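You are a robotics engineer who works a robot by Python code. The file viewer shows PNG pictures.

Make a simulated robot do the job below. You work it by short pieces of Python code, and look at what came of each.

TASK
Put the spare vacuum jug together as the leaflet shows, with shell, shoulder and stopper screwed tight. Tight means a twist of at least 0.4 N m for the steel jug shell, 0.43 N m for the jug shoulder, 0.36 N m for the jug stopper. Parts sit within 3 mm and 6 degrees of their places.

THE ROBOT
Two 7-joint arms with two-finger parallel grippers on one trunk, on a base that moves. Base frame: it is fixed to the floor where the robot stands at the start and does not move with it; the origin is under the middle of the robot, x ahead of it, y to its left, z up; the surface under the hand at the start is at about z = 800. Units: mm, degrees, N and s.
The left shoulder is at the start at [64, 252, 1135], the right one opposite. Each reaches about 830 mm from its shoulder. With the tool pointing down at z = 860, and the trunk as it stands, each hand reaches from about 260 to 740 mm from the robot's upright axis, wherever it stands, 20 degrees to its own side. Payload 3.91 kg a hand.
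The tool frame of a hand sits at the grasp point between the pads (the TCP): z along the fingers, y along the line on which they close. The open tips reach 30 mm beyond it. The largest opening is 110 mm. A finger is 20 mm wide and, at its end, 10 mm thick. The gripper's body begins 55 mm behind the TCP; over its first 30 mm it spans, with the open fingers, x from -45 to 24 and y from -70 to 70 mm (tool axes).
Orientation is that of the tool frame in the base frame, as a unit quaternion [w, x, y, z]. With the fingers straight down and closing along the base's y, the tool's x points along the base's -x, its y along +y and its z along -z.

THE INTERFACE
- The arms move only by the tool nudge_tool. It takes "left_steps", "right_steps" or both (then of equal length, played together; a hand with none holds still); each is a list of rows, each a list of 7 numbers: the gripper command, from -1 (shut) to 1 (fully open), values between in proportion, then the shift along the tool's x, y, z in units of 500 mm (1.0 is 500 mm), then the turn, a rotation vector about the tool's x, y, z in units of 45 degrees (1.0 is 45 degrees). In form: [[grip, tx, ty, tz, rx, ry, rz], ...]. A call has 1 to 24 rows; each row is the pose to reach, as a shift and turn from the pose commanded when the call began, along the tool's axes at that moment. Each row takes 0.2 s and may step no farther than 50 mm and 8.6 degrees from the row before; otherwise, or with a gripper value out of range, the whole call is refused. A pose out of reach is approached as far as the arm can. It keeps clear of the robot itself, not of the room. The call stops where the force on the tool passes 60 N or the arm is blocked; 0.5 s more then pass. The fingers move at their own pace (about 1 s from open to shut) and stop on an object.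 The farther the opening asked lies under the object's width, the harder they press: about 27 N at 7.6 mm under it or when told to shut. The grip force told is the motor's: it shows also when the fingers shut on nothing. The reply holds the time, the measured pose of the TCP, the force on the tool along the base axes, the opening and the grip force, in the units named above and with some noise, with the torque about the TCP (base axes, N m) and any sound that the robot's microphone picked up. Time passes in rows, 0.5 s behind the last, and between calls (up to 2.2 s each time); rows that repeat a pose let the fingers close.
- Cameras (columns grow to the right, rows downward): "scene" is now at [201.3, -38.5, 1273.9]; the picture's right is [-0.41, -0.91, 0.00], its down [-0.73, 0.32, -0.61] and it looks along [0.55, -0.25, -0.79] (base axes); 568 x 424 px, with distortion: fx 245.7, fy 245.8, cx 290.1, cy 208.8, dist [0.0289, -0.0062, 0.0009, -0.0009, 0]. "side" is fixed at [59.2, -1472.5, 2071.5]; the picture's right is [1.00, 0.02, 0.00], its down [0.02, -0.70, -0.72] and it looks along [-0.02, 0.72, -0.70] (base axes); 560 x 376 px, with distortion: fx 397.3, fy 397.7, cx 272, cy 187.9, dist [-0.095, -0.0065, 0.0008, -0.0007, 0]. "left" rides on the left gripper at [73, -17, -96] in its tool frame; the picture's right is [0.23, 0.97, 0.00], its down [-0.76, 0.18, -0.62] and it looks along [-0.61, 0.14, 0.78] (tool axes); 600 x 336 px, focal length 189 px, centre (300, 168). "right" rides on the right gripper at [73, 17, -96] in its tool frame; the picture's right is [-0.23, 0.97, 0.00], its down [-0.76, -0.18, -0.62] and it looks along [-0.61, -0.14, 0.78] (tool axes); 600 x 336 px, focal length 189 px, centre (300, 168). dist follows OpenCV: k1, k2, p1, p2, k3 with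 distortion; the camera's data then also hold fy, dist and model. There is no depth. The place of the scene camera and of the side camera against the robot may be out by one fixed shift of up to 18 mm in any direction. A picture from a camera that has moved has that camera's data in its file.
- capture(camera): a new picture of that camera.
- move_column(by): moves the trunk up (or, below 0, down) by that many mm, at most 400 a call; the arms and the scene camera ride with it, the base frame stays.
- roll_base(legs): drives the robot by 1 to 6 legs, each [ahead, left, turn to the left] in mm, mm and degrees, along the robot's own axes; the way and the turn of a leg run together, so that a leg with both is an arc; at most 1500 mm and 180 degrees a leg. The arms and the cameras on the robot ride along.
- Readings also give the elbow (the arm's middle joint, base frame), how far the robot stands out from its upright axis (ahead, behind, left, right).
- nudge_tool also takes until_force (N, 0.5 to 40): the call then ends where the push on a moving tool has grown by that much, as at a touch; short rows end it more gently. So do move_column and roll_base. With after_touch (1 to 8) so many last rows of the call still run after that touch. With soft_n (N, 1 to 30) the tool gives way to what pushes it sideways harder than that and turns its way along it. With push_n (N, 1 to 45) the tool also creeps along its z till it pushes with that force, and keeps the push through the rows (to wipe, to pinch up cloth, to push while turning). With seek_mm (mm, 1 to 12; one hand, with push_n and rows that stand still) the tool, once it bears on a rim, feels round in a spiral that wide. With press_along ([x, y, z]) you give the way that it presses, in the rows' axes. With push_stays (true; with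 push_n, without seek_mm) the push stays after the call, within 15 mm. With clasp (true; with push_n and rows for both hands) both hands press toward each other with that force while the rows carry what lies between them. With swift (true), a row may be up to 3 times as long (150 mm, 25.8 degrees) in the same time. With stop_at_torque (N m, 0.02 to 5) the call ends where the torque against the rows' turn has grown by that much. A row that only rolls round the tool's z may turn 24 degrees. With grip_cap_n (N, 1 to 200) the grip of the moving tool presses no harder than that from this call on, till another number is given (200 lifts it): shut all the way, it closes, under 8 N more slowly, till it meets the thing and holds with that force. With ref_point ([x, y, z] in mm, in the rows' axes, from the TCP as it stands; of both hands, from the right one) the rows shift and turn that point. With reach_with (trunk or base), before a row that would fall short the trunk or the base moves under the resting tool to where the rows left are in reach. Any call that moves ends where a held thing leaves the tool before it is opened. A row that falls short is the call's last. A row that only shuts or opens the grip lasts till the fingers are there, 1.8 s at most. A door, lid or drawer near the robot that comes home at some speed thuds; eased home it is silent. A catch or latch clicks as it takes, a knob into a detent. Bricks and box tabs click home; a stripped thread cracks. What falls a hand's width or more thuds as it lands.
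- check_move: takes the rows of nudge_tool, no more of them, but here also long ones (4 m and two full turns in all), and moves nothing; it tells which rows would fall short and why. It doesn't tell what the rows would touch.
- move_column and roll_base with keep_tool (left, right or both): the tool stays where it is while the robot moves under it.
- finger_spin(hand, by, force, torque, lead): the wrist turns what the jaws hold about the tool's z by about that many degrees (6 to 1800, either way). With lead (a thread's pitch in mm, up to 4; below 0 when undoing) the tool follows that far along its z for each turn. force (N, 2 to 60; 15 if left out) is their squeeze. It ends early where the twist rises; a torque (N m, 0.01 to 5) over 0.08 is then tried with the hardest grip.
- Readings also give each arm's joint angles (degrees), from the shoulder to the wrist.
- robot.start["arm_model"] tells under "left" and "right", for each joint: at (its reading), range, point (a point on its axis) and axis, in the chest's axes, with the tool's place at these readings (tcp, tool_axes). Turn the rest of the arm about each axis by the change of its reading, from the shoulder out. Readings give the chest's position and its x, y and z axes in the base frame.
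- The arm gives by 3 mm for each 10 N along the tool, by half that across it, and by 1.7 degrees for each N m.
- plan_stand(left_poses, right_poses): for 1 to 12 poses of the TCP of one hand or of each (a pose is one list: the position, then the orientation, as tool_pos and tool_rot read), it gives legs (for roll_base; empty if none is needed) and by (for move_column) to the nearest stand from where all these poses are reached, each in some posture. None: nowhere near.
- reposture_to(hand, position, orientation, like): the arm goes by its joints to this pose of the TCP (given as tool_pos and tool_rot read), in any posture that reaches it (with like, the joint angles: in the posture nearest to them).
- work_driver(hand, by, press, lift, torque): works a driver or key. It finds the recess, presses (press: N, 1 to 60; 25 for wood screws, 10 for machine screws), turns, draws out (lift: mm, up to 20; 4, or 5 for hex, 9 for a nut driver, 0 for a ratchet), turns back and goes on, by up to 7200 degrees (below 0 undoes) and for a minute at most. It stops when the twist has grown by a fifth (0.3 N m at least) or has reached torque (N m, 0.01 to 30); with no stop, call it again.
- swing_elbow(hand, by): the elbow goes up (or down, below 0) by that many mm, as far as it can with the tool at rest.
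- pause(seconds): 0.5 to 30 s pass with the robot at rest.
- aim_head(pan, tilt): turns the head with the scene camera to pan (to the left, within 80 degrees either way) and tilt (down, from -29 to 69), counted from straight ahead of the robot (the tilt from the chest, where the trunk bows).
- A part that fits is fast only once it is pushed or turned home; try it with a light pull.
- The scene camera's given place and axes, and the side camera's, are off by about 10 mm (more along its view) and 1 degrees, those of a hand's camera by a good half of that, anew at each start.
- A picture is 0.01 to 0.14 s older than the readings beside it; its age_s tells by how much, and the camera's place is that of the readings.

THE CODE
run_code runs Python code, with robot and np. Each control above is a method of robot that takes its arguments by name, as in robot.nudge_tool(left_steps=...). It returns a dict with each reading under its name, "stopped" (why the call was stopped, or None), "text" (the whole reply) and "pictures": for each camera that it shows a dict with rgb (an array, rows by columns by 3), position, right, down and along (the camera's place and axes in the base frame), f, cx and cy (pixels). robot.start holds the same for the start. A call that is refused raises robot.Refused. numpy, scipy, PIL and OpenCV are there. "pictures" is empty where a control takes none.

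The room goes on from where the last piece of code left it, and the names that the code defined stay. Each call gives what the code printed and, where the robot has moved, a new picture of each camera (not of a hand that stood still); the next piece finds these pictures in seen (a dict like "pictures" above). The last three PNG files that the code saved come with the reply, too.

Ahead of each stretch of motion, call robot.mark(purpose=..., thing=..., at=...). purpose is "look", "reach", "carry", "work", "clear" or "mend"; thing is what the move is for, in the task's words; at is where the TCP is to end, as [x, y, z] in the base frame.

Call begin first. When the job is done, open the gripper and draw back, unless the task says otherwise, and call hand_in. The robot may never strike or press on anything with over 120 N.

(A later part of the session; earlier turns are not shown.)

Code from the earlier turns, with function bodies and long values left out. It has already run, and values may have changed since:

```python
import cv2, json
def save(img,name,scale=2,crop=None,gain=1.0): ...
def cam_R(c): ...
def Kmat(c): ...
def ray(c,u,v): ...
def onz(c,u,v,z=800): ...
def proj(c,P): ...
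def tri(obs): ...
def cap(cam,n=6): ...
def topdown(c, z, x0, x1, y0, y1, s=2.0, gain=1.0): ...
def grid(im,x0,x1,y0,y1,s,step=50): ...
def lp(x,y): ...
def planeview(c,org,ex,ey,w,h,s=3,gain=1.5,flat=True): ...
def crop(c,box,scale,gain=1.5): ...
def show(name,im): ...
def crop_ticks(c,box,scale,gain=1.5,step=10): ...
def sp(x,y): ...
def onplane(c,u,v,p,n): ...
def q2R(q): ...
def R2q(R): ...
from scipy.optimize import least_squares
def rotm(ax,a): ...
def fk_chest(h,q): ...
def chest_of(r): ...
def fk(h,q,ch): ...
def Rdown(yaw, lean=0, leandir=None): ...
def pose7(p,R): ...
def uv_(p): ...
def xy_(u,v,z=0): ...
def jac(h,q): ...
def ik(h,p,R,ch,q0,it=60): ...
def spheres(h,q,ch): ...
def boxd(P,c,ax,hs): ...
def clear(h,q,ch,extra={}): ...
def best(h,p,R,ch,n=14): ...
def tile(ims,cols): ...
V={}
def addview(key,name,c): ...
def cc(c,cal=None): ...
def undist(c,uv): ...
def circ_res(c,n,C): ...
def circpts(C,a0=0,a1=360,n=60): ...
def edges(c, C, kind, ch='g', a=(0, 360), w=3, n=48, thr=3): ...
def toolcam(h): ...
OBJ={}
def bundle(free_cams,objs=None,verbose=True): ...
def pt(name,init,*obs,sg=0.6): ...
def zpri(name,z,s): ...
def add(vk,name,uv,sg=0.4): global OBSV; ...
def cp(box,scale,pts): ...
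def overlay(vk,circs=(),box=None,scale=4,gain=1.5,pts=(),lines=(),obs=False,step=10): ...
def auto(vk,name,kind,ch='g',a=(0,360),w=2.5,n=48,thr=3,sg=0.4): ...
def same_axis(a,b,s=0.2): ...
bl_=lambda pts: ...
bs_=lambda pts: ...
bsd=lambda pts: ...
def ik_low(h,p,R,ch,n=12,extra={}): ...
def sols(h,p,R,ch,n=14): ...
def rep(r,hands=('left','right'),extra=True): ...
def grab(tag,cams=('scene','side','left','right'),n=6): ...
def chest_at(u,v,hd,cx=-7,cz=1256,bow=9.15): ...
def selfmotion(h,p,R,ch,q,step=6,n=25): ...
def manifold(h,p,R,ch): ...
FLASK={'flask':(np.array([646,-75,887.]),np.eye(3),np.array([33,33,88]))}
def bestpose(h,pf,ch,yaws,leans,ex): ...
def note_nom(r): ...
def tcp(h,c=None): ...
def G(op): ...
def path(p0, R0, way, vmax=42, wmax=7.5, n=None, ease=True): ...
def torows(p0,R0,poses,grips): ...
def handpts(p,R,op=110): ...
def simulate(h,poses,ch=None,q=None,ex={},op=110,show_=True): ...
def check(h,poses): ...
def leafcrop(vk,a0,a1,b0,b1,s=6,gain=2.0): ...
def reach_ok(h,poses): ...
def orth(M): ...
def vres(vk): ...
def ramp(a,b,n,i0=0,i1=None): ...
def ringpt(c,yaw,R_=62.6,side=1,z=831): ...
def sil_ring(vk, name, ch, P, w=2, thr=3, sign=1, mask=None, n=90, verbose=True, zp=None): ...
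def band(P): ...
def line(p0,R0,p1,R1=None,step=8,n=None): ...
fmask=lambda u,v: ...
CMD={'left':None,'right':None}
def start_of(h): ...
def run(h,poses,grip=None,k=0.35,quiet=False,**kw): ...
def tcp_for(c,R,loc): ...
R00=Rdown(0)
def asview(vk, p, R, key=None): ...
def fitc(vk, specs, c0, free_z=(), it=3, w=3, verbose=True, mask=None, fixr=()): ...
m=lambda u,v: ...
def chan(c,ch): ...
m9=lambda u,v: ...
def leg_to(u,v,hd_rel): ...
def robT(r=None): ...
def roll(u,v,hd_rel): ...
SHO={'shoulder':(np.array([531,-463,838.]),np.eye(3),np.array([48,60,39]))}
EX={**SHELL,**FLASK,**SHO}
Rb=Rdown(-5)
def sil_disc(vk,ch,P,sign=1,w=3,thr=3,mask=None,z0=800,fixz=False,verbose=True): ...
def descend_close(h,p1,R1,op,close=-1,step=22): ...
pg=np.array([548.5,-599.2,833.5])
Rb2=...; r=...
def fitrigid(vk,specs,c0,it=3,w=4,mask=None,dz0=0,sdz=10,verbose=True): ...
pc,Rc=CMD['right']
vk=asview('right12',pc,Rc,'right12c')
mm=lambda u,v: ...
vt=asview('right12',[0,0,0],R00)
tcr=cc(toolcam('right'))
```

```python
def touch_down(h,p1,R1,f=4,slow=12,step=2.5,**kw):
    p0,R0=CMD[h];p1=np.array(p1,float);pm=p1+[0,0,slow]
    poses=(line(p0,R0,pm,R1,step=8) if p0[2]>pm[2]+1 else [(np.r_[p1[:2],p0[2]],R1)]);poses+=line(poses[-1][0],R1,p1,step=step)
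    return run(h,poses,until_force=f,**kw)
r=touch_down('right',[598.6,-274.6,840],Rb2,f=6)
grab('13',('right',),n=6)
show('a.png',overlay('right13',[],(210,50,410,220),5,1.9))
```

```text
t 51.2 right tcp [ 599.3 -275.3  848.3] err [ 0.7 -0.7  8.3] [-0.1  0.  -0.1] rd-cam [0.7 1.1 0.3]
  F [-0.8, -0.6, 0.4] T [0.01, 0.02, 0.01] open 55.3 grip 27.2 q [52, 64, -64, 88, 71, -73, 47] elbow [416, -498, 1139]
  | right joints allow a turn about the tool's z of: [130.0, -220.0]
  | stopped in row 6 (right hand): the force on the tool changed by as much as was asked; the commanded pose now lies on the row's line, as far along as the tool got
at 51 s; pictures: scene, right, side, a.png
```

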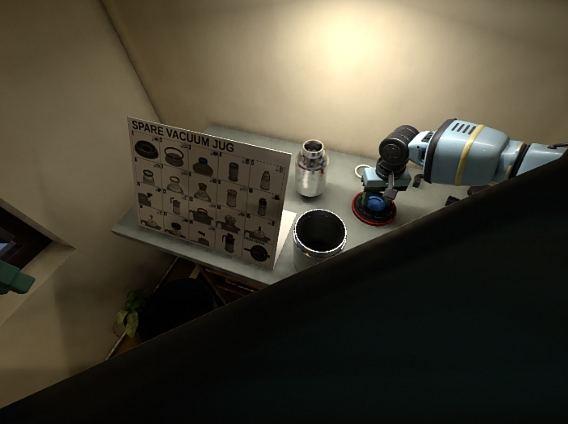

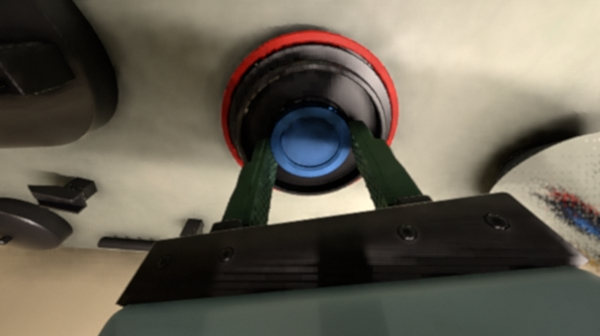

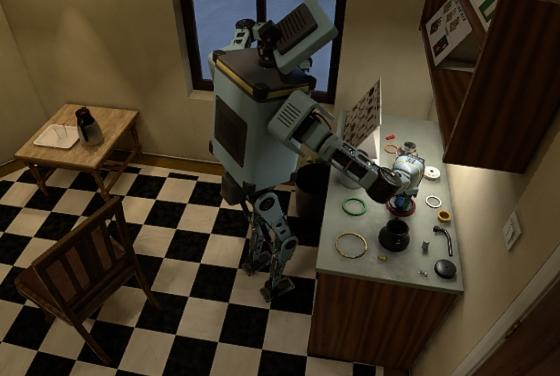

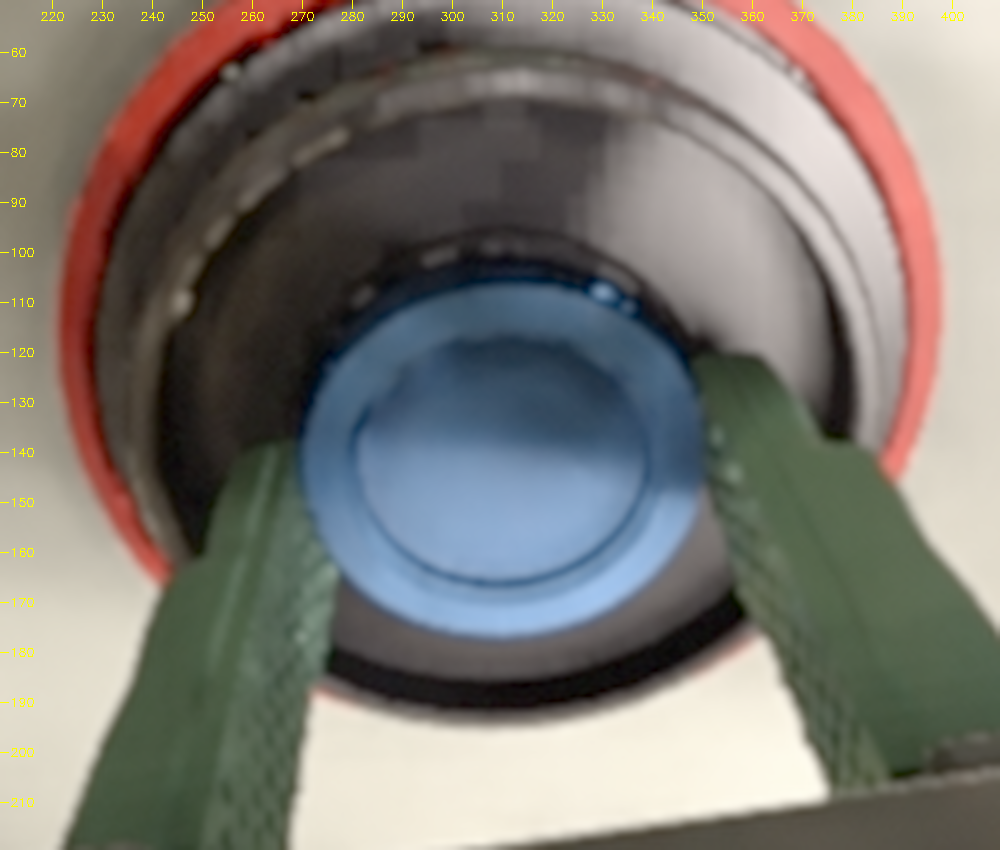

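```python
pc,Rc=CMD['right'];vk=asview('right13',pc,Rc,'right13c');print(pc)
mm=lambda u,v:v<118 or (u<245 and v<160) or (u>378 and v<135) or (v>180 and 278<u<350)
x=fitrigid(vk,[[809,64.3,'-','nred',(-110,130),3],[803,64.3,'-','nred',(140,250),3]],[597.8,-274.7],mask=mm)
x=fitrigid(vk,[[809,62,'ridge','nred',(60,310),1]],[597.8,-274.7],mask=mm,dz0=1.5,sdz=3)
x=fitrigid(vk,[[821,51.2,'ridge','lg',(60,310),1],[811.3,49.5,'-','lg',(-35,50),3]],[597.8,-274.7],mask=mm,w=2.5)
x=fitrigid(vk,[[813,30.6,'ridge','lg',(130,250),.5]],[597.8,-274.7],mask=mm,w=2.5,sdz=.01,dz0=1)
y=fitrigid(vk,[[pc[2]-24,28.3,'-','B',(0,360),3]],[597.8,-274.7],w=3)
show('a.png',overlay(vk,[[*x[:2],814,29.7],[*x[:2],814,31.5],[y[0],y[1],pc[2]-33+y[2],28.3]],(255,85,365,190),9,2.4))
```

```text
[ 598.6  -274.6   848.28]
right13c centre [ 597.46 -275.62] dz 1.72 n [21, 60] mean res [-0.56, 0.11] rms 0.59
right13c centre [ 595.65 -275.54] dz 0.35 n [48] mean res [-0.06] rms 0.82
right13c centre [ 596.88 -274.41] dz 2.76 n [36, 41] mean res [-0.0, -0.05] rms 0.57
right13c centre [ 598.28 -273.21] dz 1.0 n [37] mean res [-0.04] rms 0.85
right13c centre [ 599.08 -274.78] dz -0.85 n [60] mean res [-0.05] rms 0.37
at 51 s; pictures: a.png
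```

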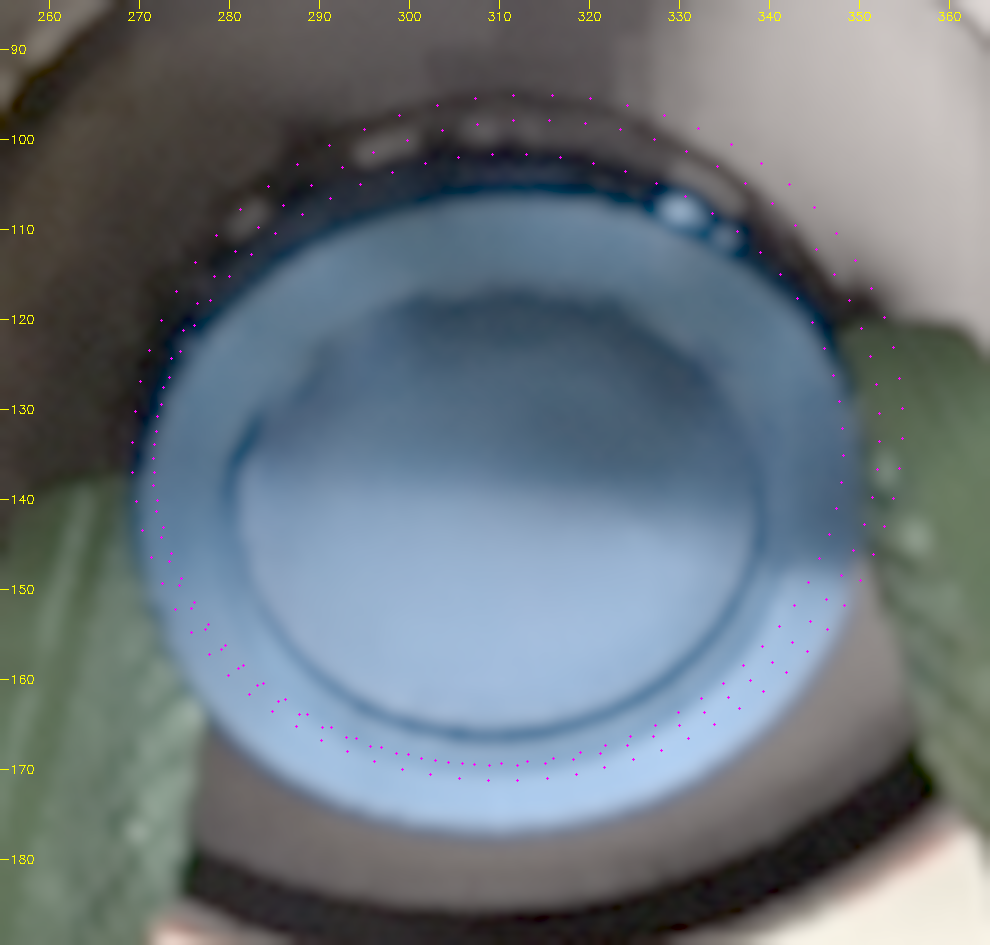

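```python
p1=pc+[-1.8,-0.2,0.3]
r=run('right',[(p1,Rc),(p1,Rc)]+line(p1,Rc,p1-[0,0,8],step=1.5),until_force=8)
grab('14',('right',),n=6)
pc,Rc=CMD['right'];vk=asview('right14',pc,Rc,'right14c');print(pc)
x=fitrigid(vk,[[809,64.3,'-','nred',(-110,130),3],[803,64.3,'-','nred',(140,250),3]],[597.8,-274.7],mask=mm)
x=fitrigid(vk,[[821,51.2,'ridge','lg',(60,310),1],[811.3,49.5,'-','lg',(-35,50),3]],[597.8,-274.7],mask=mm,w=2.5)
y=fitrigid(vk,[[pc[2]-24,28.3,'-','B',(0,360),3]],pc[:2],w=3)
show('a.png',overlay(vk,[],(255,85,365,190),7,2.4))
```

```text
t 53.1 right tcp [ 597.7 -272.5  847.7] err [0.9 2.3 7.1] [ 0.   0.2 -0.1] rd-cam [ 0.1 -1.2  0.3]
  F [-0.3, -0.1, -0.3] T [-0.01, 0.04, -0.03] open 55.3 grip 26.9 q [52, 64, -64, 89, 71, -73, 47] elbow [416, -498, 1139]
  | right joints allow a turn about the tool's z of: [130.0, -220.0]
  | stopped in row 7 (right hand): the force on the tool changed by as much as was asked; the commanded pose now lies on the row's line, as far along as the tool got
[ 598.06 -274.66  848.37]
right14c centre [ 597.   -276.01] dz 1.69 n [21, 60] mean res [-0.49, 0.14] rms 0.58
right14c centre [ 596.32 -274.9 ] dz 3.03 n [36, 41] mean res [-0.03, -0.05] rms 0.54
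right14c centre [ 598.57 -274.84] dz -0.89 n [60] mean res [-0.05] rms 0.37
at 53 s; pictures: scene, side, a.png
```

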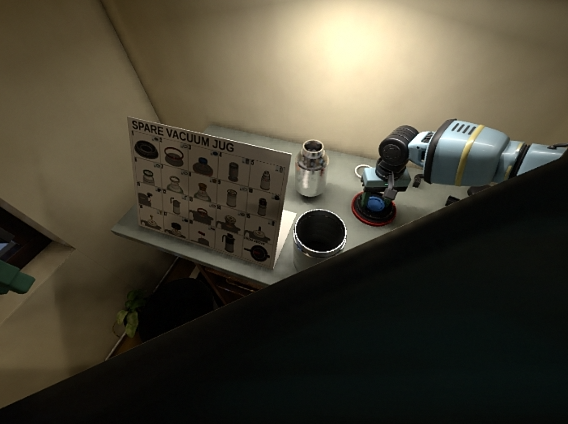

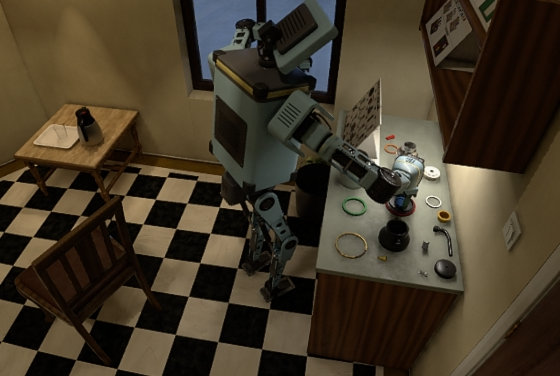

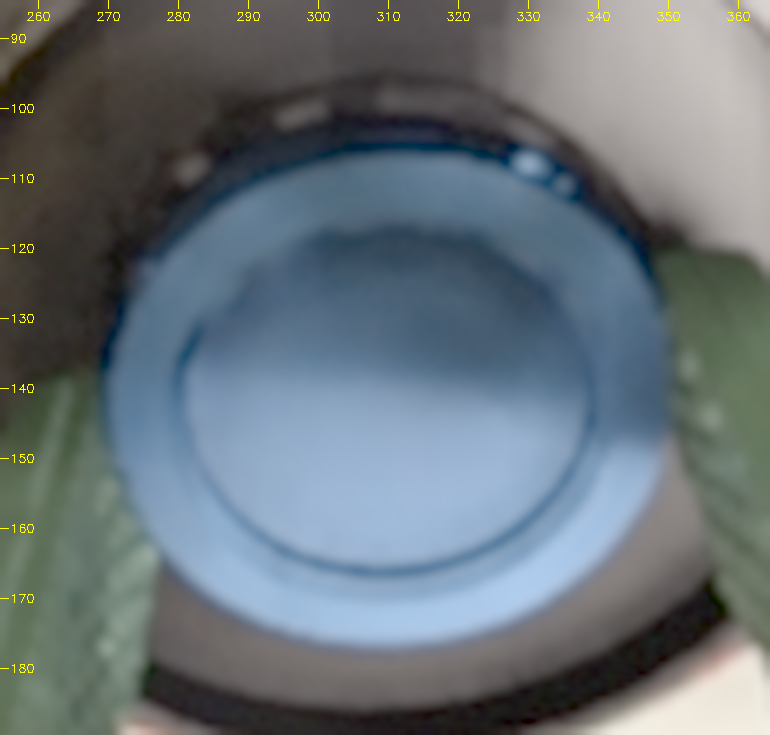

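```python
def shift(vka,vkb,box):
    a=chan(V[vka],'g')[box[1]:box[3],box[0]:box[2]].astype(np.float32);b=chan(V[vkb],'g')[box[1]:box[3],box[0]:box[2]].astype(np.float32)
    W_=np.eye(2,3,dtype=np.float32)
    try: cc_,W_=cv2.findTransformECC(a,b,W_,cv2.MOTION_TRANSLATION,(3,100,1e-6),None,1)
    except Exception as ex: return None
    return W_[:,2].round(2)
for n,b in dict(spout=(20,170,105,220),shoulder=(60,20,130,150),flask=(480,120,560,190),ringnear=(250,22,370,70),ringL=(215,70,250,150),pad=(285,110,345,180)).items(): print(n,shift('right13','right14',b))
print('scene base',shift('scene12','scene12',(350,205,400,230)))
grab('14',('scene',),n=6)
print(shift('scene10','scene14',(350,212,385,230)),shift('scene10','scene14',(290,205,350,250)))
```

```text
spout [-0.5   1.91]
shoulder [-0.92  2.4 ]
flask [-1.95  0.42]
ringnear [-0.59  0.19]
ringL [-0.34 -0.05]
pad [ 0.01 -0.  ]
scene base [-0.  0.]
[-0.18  0.24] [0.2 0.1]
at 53 s; pictures: none, as the robot has not moved
```

```python
robot.mark(purpose='clear',thing='blue flask pad',at=(pc+[0,0,30]).tolist())
r=run('right',[(pc,Rc),(pc+[0,0,8],Rc),(pc+[-4,0,24],Rc),(pc+[-8,0,32],Rc)],[G(68)]*4,k=.5)
grab('15',('right','scene'),n=8)
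pc,Rc=CMD['right'];vk=asview('right15',pc,Rc,'right15c')
show('a.png',tile([overlay(vk,[],(240,65,380,190),7,2.4),overlay('scene15',[],(345,183,405,233),15,2.2)],2))
```

```text
t 54.5 right tcp [ 590.6 -272.7  880. ] err [ 0.5  2.  -0.4] [0.  0.1 0.4] rd-cam [-0.3 -0.1  0.1]
  F [-0.8, -1.1, 0.3] T [-0.02, 0.0, -0.02] open 68.0 grip 0.0 q [53, 67, -62, 94, 72, -76, 49] elbow [412, -514, 1156]
  | right joints allow a turn about the tool's z of: [120.0, -220.0]
at 55 s; pictures: scene, right, side, a.png
```

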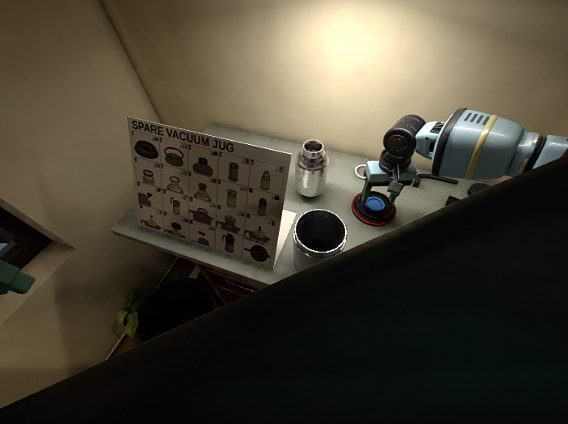

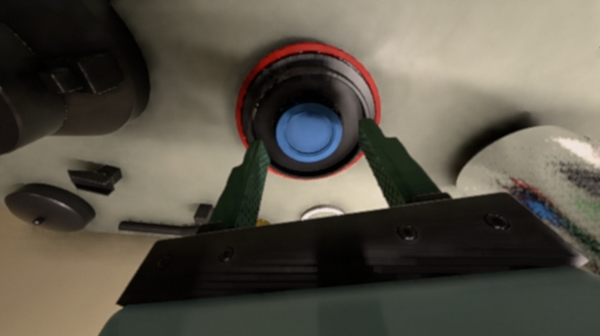

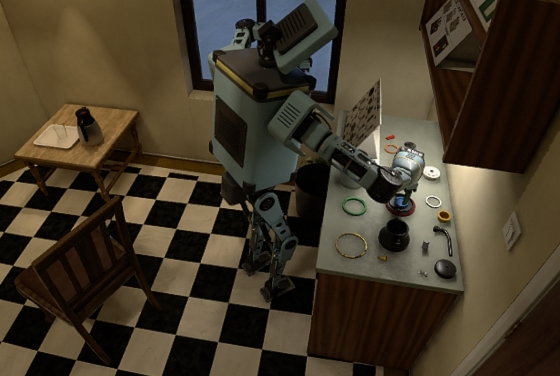

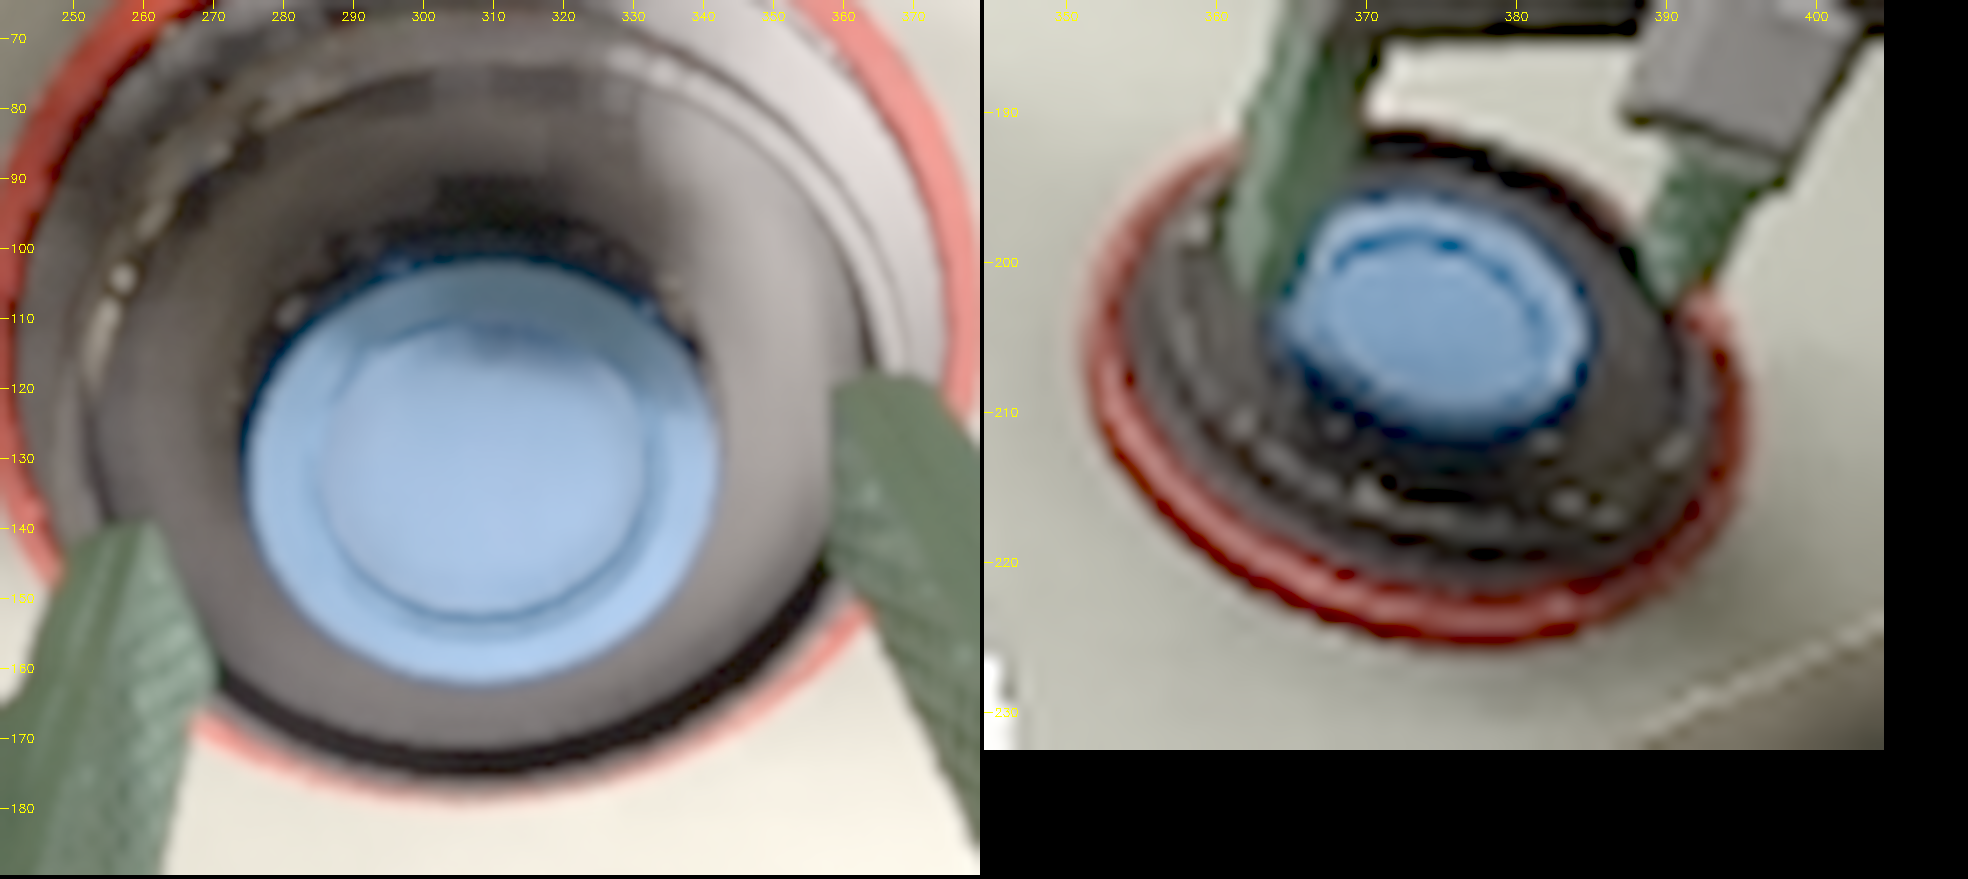

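```python
grab('15',('side',),n=8)
m15=lambda u,v:not((u<272 and v>138) or (u>356 and v>116))
for vk_,mk in [(vk,m15),('scene15',lambda u,v:v>204),('side15',None)]:
    xr=fitrigid(vk_,[[808,62,'ridge','nred',(0,360),1]],[596.5,-275],mask=mk,sdz=.01,w=3)
    for z in (820,823):
        y=fitrigid(vk_,[[z,28.5,'-','B',(0,360),3]],[597.5,-275],w=3,sdz=.01,verbose=False)
        print('   pad top at',z,'offset',(y[:2]-xr[:2]).round(1))
x=fitrigid(vk,[[821,49,'+','lg',(-60,80),3],[811.3,49.5,'-','lg',(-35,50),3],[821,49,'+','lg',(200,260),3]],[596.5,-274.7],mask=m15,w=2.5,sdz=.01,dz0=1.5)
```

```text
right15c centre [ 595.73 -274.73] dz 0.0 n [31] mean res [0.05] rms 0.71
   pad top at 820 offset [5. 1.]
   pad top at 823 offset [3.8 0.9]
scene15 centre [ 592.06 -271.86] dz -0.0 n [34] mean res [-0.1] rms 0.53
   pad top at 820 offset [ 8.8 -3.1]
   pad top at 823 offset [ 6.2 -2.1]
side15 centre [ 594.64 -275.73] dz -0.0 n [49] mean res [-0.15] rms 0.5
   pad top at 820 offset [9.1 7.4]
   pad top at 823 offset [8.1 4.5]
right15c centre [ 598.93 -273.85] dz 1.5 n [48, 60, 42] mean res [-1.0, 0.05, -0.4] rms 0.74
at 55 s; pictures: none, as the robot has not moved
```

```python
def circ_from(vk,pts,z):
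    c=cc(V[vk]);X=np.array([onz(c,u,v,z)[:2] for u,v in pts]);A=np.c_[2*X,np.ones(len(X))];s=np.linalg.lstsq(A,(X**2).sum(1),rcond=None)[0]
    R_=np.sqrt(s[2]+s[0]**2+s[1]**2);return np.r_[s[:2],R_,np.std(np.linalg.norm(X-s[:2],axis=1))].round(2)
f_=lambda p:cp((240,65),7,p)
print('rim',circ_from(vk,f_([(490,86),(480,779),(86,420),(870,355),(700,135),(230,690),(770,655),(175,215)]),821.5))
print('floor',circ_from(vk,f_([(480,748),(230,655),(770,612),(100,430),(858,340),(350,725),(650,705)]),812))
for z in (820,822,824,826): print('pad',z,circ_from(vk,f_([(490,255),(480,688),(247,480),(718,455),(310,325),(660,320),(315,625),(650,615)]),z))
g_=lambda p:cp((345,183),15,[(x-984,y) for x,y in p])
print('scene rim mid',circ_from('scene15',g_([(1180,300),(1242,425),(1325,468),(1420,510),(1570,502),(1672,450),(1450,135),(1600,205)]),821.5))
for z in (820,822,824,826): print('scene pad',z,circ_from('scene15',g_([(1400,195),(1320,225),(1285,320),(1350,392),(1470,428),(1570,390),(1592,320),(1520,232)]),z))
```

```text
rim [ 599.66 -273.93   47.63    0.82]
floor [ 5.9977e+02 -2.7348e+02  4.8860e+01  5.3000e-01]
pad 820 [ 6.0116e+02 -2.7380e+02  3.0020e+01  3.4000e-01]
pad 822 [ 6.0008e+02 -2.7388e+02  2.9620e+01  3.3000e-01]
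pad 824 [ 5.9900e+02 -2.7395e+02  2.9220e+01  3.3000e-01]
pad 826 [ 5.9791e+02 -2.7402e+02  2.8820e+01  3.2000e-01]
scene rim mid [ 597.53 -274.09   49.35    1.17]
scene pad 820 [ 6.0023e+02 -2.7494e+02  2.9770e+01  5.2000e-01]
scene pad 822 [ 5.9852e+02 -2.7434e+02  2.9660e+01  5.2000e-01]
scene pad 824 [ 5.9682e+02 -2.7374e+02  2.9560e+01  5.1000e-01]
scene pad 826 [ 5.9511e+02 -2.7314e+02  2.9460e+01  5.1000e-01]
at 55 s; pictures: none, as the robot has not moved
```

```python
BASEC=np.array([598.3,-274.3])
p0,R0=CMD['right'];Rs_=Rdown(85);ps=np.r_[OBJ['shelltop'][:2],992]
poses=path(p0,R0,[(np.array([560,-255,975.]),Rdown(30)),(np.array([470,-175,1010.]),Rdown(62)),(ps,Rs_)],wmax=8)
q=simulate('right',poses,ex=EX,op=70);q=simulate('right',[(ps-[0,0,45],Rs_)],q=q,ex=FLASK,op=85)
```

```text
rows 11 end q [  66.   51.  -67.  127.   72. -100.   19.] elbow [ 453. -418. 1139.] {'leaflet': (43, 10), 'cabinet': (95, 3), 'wall': (170, 0), 'counter': (74, 0), 'shell': (18, 10), 'flask': (82, 1), 'shoulder': (86, 0)}
rows 1 end q [ 62.  50. -70. 124.  66. -95.  18.] elbow [ 445. -422. 1122.] {'leaflet': (43, 0), 'cabinet': (168, 0), 'wall': (282, 0), 'counter': (117, 0), 'flask': (136, 0)}
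at 55 s; pictures: none, as the robot has not moved
```

```python
if reach_ok('right',poses):
    robot.mark(purpose='reach',thing='steel jug shell',at=[ps[0],ps[1],947])
    r=run('right',poses,G(68),k=.5)
    grab('16',('right','scene'),n=6)
    pc,Rc=CMD['right'];vk=asview('right16',pc,Rc,'right16c')
    x=fitrigid(vk,[[943,55.05,'ridge','g',(0,360),3]],OBJ['shelltop'][:2],mask=lambda u,v:v<118 or 275<u<355)
    show('a.png',overlay(vk,[[x[0],x[1],943+x[2],55.05]],(200,10,420,210),5,1.8))
```

```text
t 57.7 right tcp [ 402.8 -117.7  990.2] err [-2.1 -1.1 -1.8] [-0.3 -0.3  0.1] rd-cam [1.  0.7 1.2]
  F [-0.6, -0.5, 0.2] T [0.02, 0.0, 0.03] open 68.0 grip 0.1 q [66, 51, -67, 127, 72, -100, 20] elbow [452, -414, 1142]
  | right joints allow a turn about the tool's z of: [160.0, -190.0]
right16c centre [ 405.03 -114.67] dz -1.43 n [37] mean res [0.13] rms 0.61
at 58 s; pictures: scene, right, side, a.png
```

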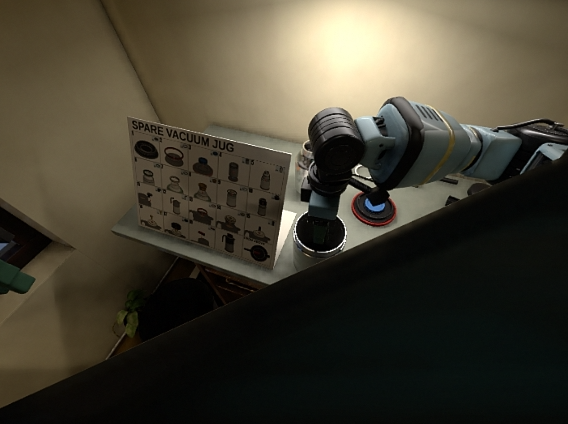

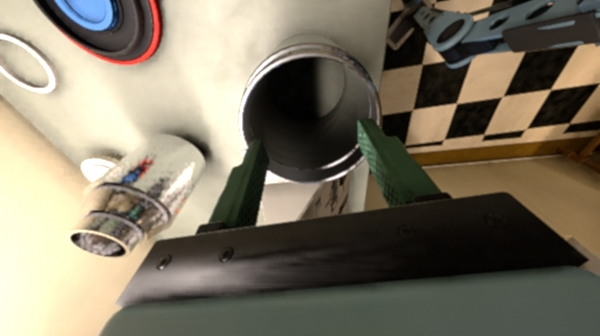

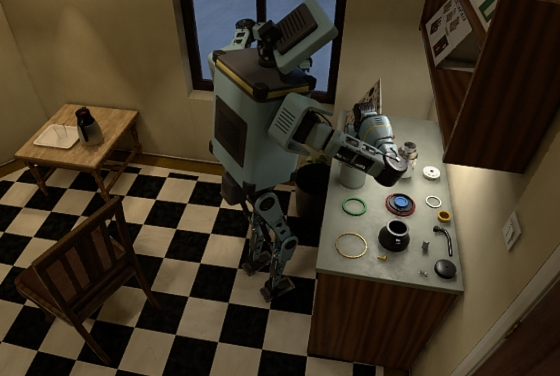

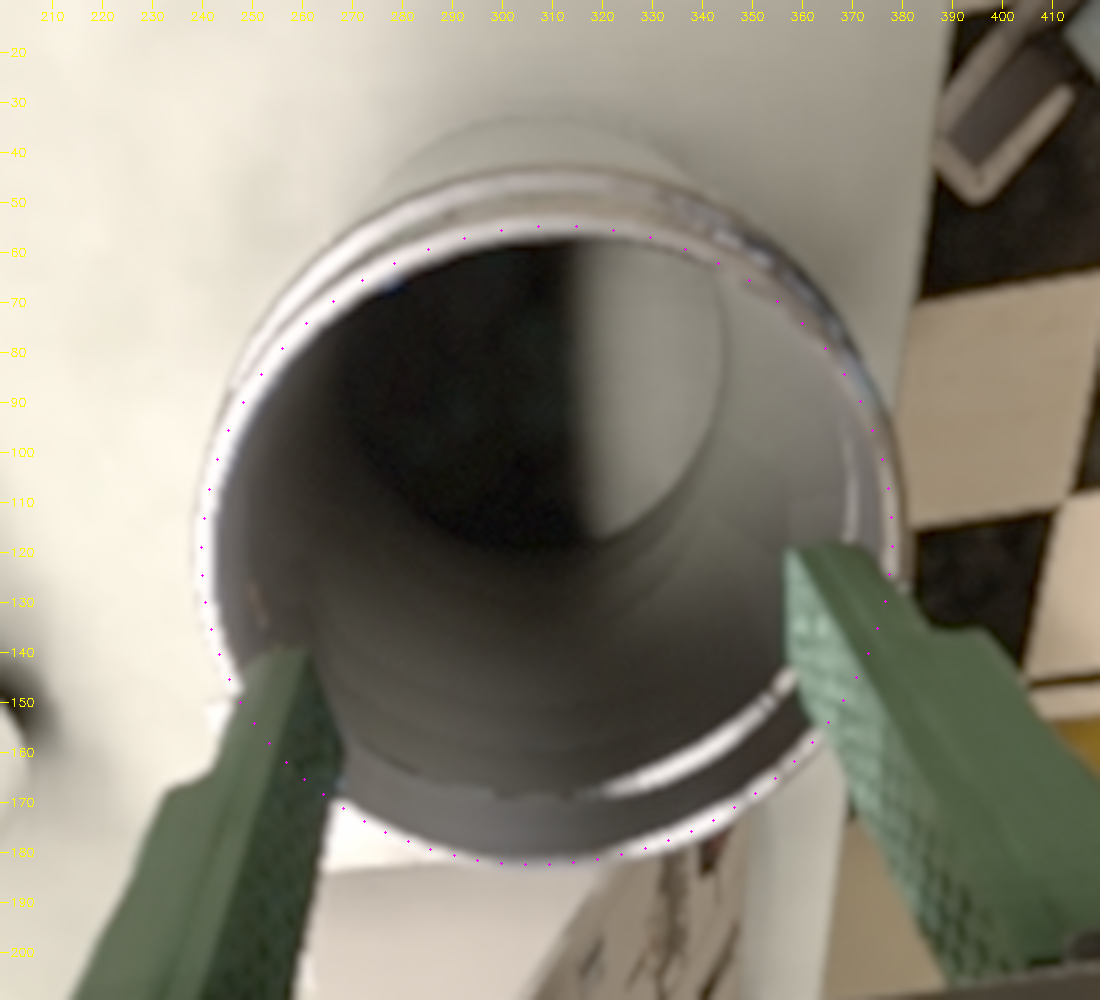

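```python
pg=np.array([405.0,-115.4,946.5])
p0,R0=CMD['right'];poses=path(p0,R0,[(pg,Rs_)],vmax=20,n=4)+[(pg,Rs_)]*4
r=run('right',poses,[G(68)]*4+[G(80),G(88),G(100),G(100)],k=.4)
```

```text
t 64.4 right tcp [ 404.3 -114.7  947. ] err [-0.7  0.7  0.5] [ 0.1 -0.1 -0.1] rd-cam [ 0.9  0.3 -0.6]
  F [-0.7, -0.5, 2.2] T [0.0, -0.01, -0.05] open 86.2 grip 0.1 q [62, 50, -69, 124, 66, -95, 18] elbow [445, -420, 1120]
  | right joints allow a turn about the tool's z of: [160.0, -190.0]
at 65 s; pictures: scene, right, side
```

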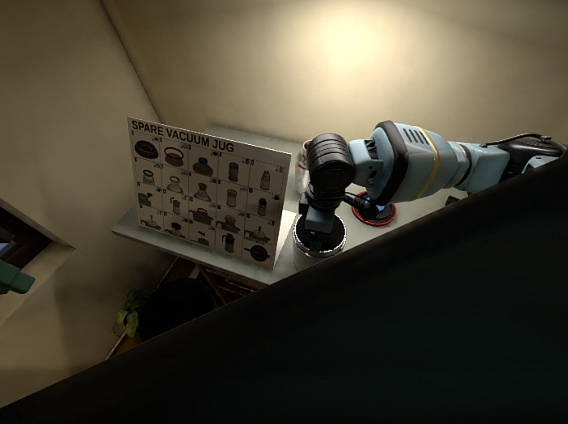

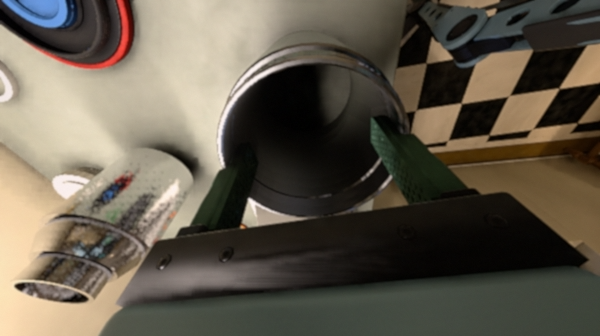

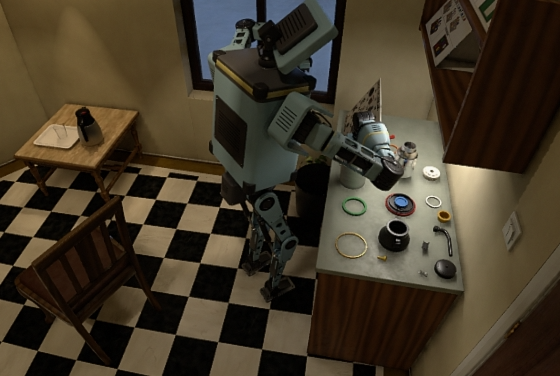

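```python
grab('17',('right',),n=4)
p0,R0=CMD['right']
robot.mark(purpose='carry',thing='steel jug shell',at=[598,-274,962])
r=run('right',path(p0,R0,[(p0+[2,-3,36],R0)],vmax=14),k=.4)
grab('18',('right','scene'),n=4)
for n,b in dict(rimL=(215,70,260,140),rimtop=(270,38,350,70),rimfar=(270,195,360,220)).items(): print(n,shift('right17','right18',b))
```

```text
t 68.3 right tcp [ 407.7 -117.6  981.5] err [ 1.   0.5 -1.2] [0. 0. 0.] rd-cam [-0.6  0.1  0.6]
  F [-0.3, 0.0, -3.1] T [0.04, 0.04, -0.03] open 86.2 grip 0.0 q [65, 51, -67, 126, 71, -99, 18] elbow [449, -419, 1136]
  | right joints allow a turn about the tool's z of: [160.0, -190.0]
rimL [-0.6   0.49]
rimtop [-0.31  0.15]
rimfar [-0.82  0.17]
at 70 s; pictures: scene, right, side
```

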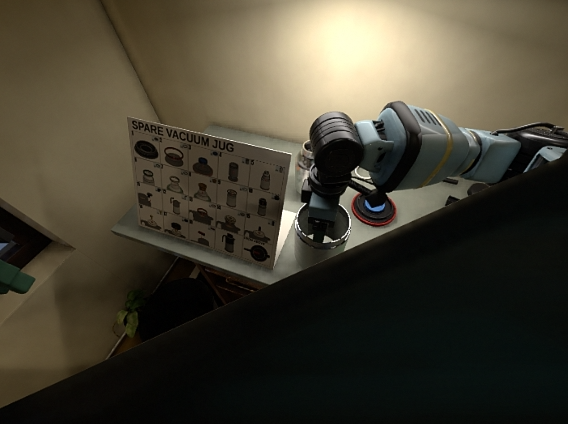

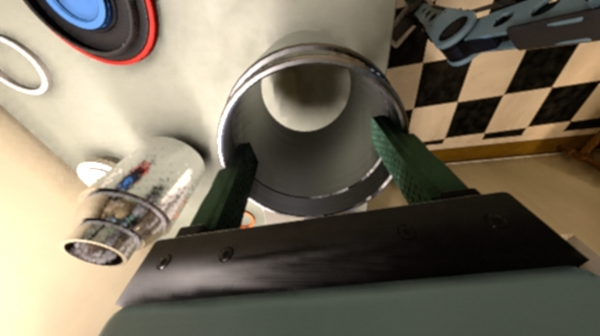

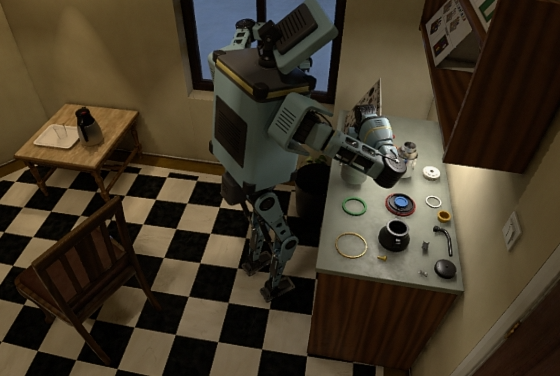

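```python
p0,R0=CMD['right'];Rw=Rdown(212);ph=np.r_[BASEC,979]
poses=path(p0,R0,[(np.array([520,-212,990.]),Rdown(150)),(ph,Rw)],wmax=8.2)
q=simulate('right',poses,ex={**FLASK,**SHO},op=86)
if reach_ok('right',poses):
    r=run('right',poses,k=.5)
    grab('19',('right','scene','side'),n=6)
    pc,Rc=CMD['right'];vk=asview('right19',pc,Rc,'right19c')
    show('a.png',tile([overlay(vk,[],(245,15,375,150),7,2.0),overlay('scene19',[],(340,150,420,235),11,1.8)],2))
```

```text
rows 17 end q [  69.   73.  -68.  100.   80.  -85. -152.] elbow [ 420. -524. 1200.] {'leaflet': (45, 0), 'cabinet': (79, 16), 'wall': (127, 16), 'counter': (149, 16), 'flask': (85, 8), 'shoulder': (113, 15)}
t 75.6 right tcp [ 597.  -275.5  977.6] err [-1.3 -1.2 -1.4] [ 0.2  0.3 -0.2] rd-cam [ 2.1  0.3 -0.3]
  F [-0.5, 0.1, -2.1] T [0.03, -0.01, -0.03] open 86.2 grip 0.1 q [68, 72, -67, 100, 80, -85, -152] elbow [418, -526, 1201]
  | right joints allow a turn about the tool's z of: [320.0, -20.0]
at 78 s; pictures: scene, right, side, a.png
```

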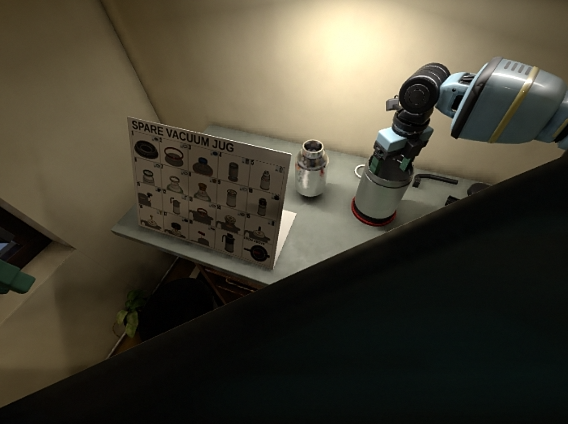

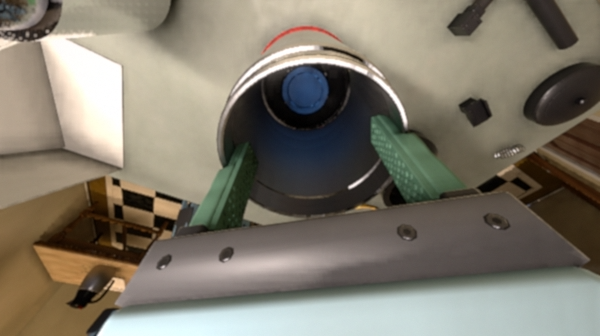

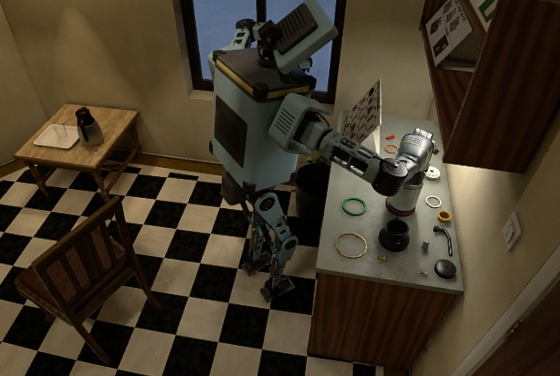

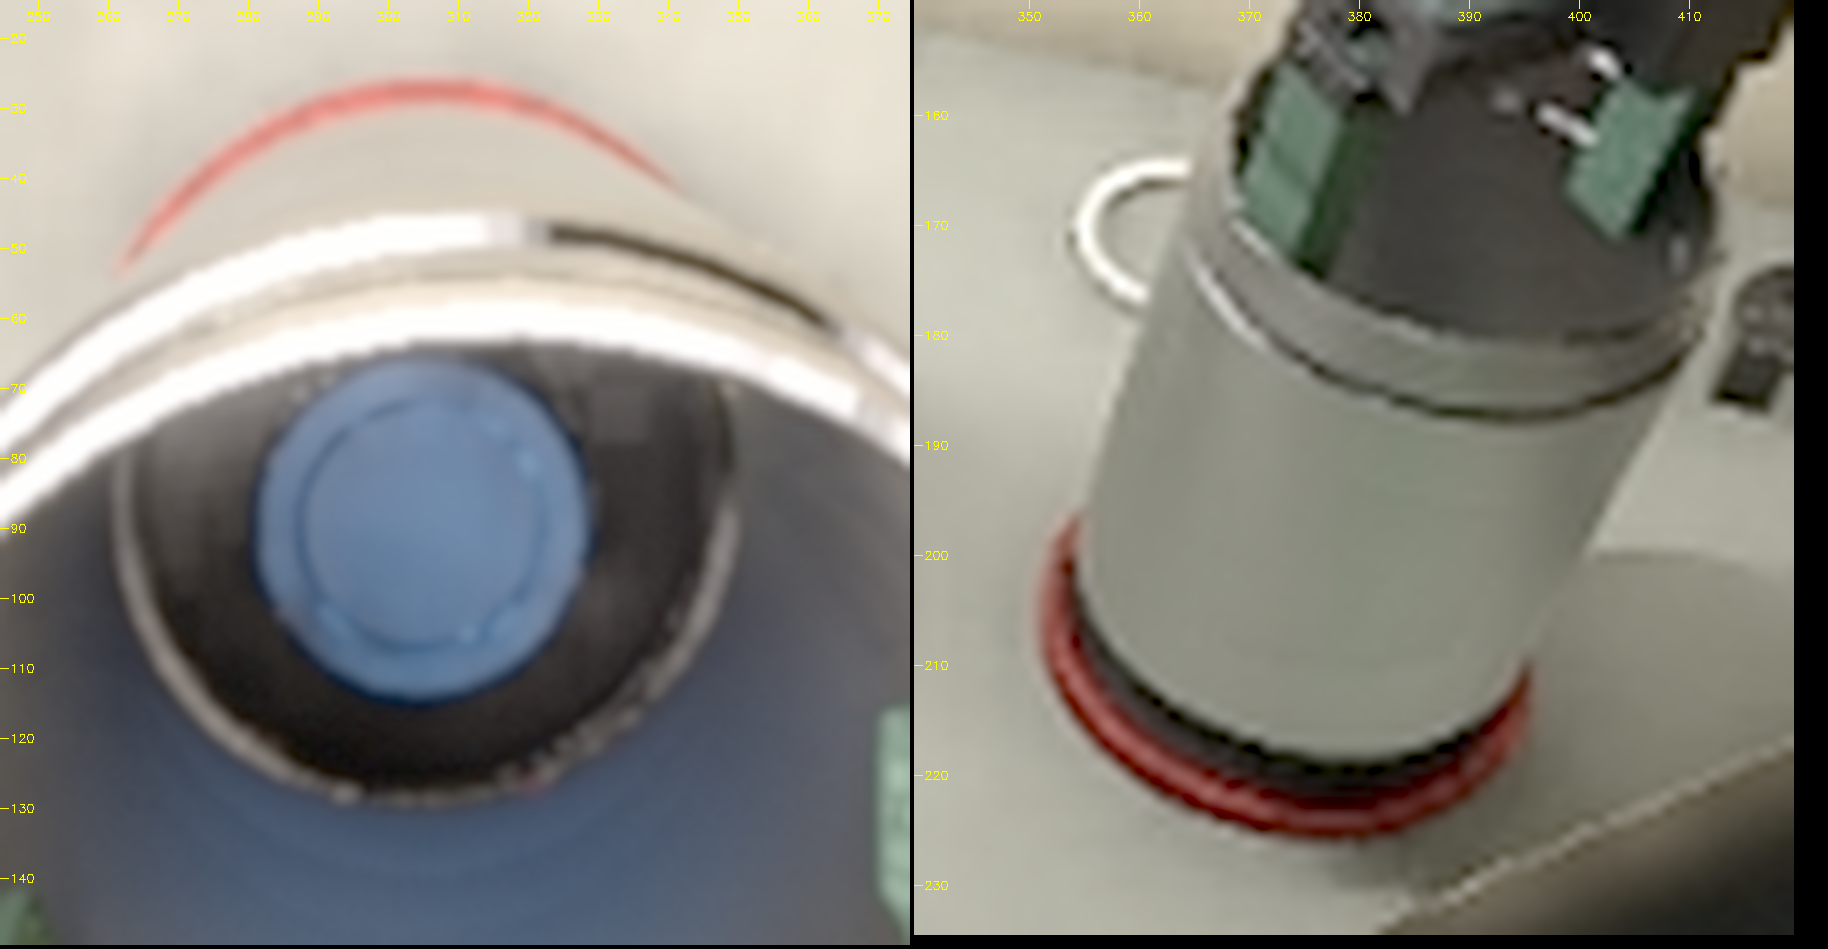

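```python
v18=asview('right18',pc,Rc,'right18c')
zb=pc[2]-146.5
c1,C1=fitc(v18,[[zb,53.7,'-','g',(0,360),6]],pc[:2],mask=lambda u,v:v>72,w=4)
c2,C2=fitc(vk,[[822.5,29,'-','blue',(0,360),2]],BASEC,w=4,mask=lambda u,v:v>68)
c3,C3=fitc(vk,[[822.5,21,'valley','lg',(0,360),.3]],c2,w=2)
c4,C4=fitc(vk,[[821.5,51,'ridge','lg',(0,360),2]],c2,w=3,mask=lambda u,v:v>80)
sc_=cc(V['scene19'])
c5,C5=fitc('scene19',[[zb,58.5,'-','g',(130,240),10]],pc[:2],w=3,fixr=(0,))
c6,C6=fitc('scene19',[[807,62.3,'ridge','nred',(110,260),2]],BASEC,w=3,fixr=(0,))
print(pc, 'hand cam: base - shell',c2-c1,c3-c1,c4-c1,'head',c6-c5)
print('top',fitrigid(vk,[[pc[2]-4,55.05,'ridge','g',(0,360),3]],pc[:2],mask=lambda u,v:v<112 or 275<u<355 or (u<240 and v<150))-pc*[1,1,0])
```

```text
right18c centre [ 599.07 -274.06] r [53.24] z [831.82] n [37] rms 0.07
right19c centre [ 595.87 -274.79] r [29.06] z [822.5] n [52] rms 0.13
right19c centre [ 597.04 -274.19] r [21.29] z [822.5] n [54] rms 0.47
right19c centre [ 597.79 -274.61] r [53.94] z [821.5] n [32] rms 0.22
scene19 centre [ 594.99 -272.29] r [58.5] z [831.82] n [60] rms 0.11
scene19 centre [ 592.64 -271.92] r [62.3] z [807.] n [60] rms 0.2
[ 597.67467117 -274.88549207  978.32388897] hand cam: base - shell [-3.20561755 -0.72963827] [-2.02617199 -0.12735029] [-1.28499607 -0.54486056] head [-2.35377605  0.3661186 ]
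right19c centre [ 597.95 -274.09] dz 0.11 n [33] mean res [-0.05] rms 0.66
top [0.27102489 0.79911491 0.10721207]
at 78 s; pictures: none, as the robot has not moved
```

```python
r=touch_down('right',[pc[0]-2.4,pc[1]-0.3,955],Rw,f=6,slow=17,step=2.5)
grab('20',('right','scene'),n=6)
pc,Rc=CMD['right'];vk=asview('right20',pc,Rc,'right20c')
def shell_vs_base(tag):
    pc,Rc=CMD['right'];vk=asview('right'+tag,pc,Rc,'right'+tag+'c');zb=pc[2]-146.5
    c1,_=fitc(asview('right18',pc,Rc,'tmp'),[[zb,53.7,'-','g',(0,360),6]],pc[:2],mask=lambda u,v:v>72,w=4,verbose=False)
    c2,_=fitc(vk,[[822.5,29,'-','blue',(0,360),2]],pc[:2],w=4,mask=lambda u,v:v>70)
    c5,_=fitc('scene'+tag,[[zb,58.5,'-','g',(130,240),10]],pc[:2]+[-2,2],w=3,fixr=(0,),verbose=False)
    c6,_=fitc('scene'+tag,[[807,62.3,'ridge','nred',(110,260),2]],BASEC,w=3,fixr=(0,),verbose=False)
    print('zb',zb,'base-shell hand',(c2-c1).round(1),'head',(c6-c5).round(1),'base',c6.round(1))
shell_vs_base('20')
show('a.png',tile([overlay(vk,[],(245,15,375,150),5,2.0),overlay('scene20',[],(340,170,420,235),10,1.8)],2))
```

```text
t 81.7 right tcp [ 596.  -275.6  966.3] err [ 0.7 -0.4 11.3] [0.1 0.2 0.1] rd-cam [ 0.2 -0.1 -0.9]
  F [0.7, -2.9, 0.2] T [0.07, -0.01, -0.01] open 86.2 grip 0.1 q [67, 72, -67, 99, 79, -84, -152] elbow [418, -522, 1193]
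  | right joints allow a turn about the tool's z of: [320.0, -20.0]
  | stopped in row 7 (right hand): the force on the tool changed by as much as was asked; the commanded pose now lies on the row's line, as far along as the tool got
right20c centre [ 595.69 -274.77] r [29.15] z [822.5] n [49] rms 0.1
zb 819.7928571428571 base-shell hand [-1.3 -0.2] head [-0.2  0.7] base [ 593.6 -272. ]
at 83 s; pictures: scene, right, side, a.png
```

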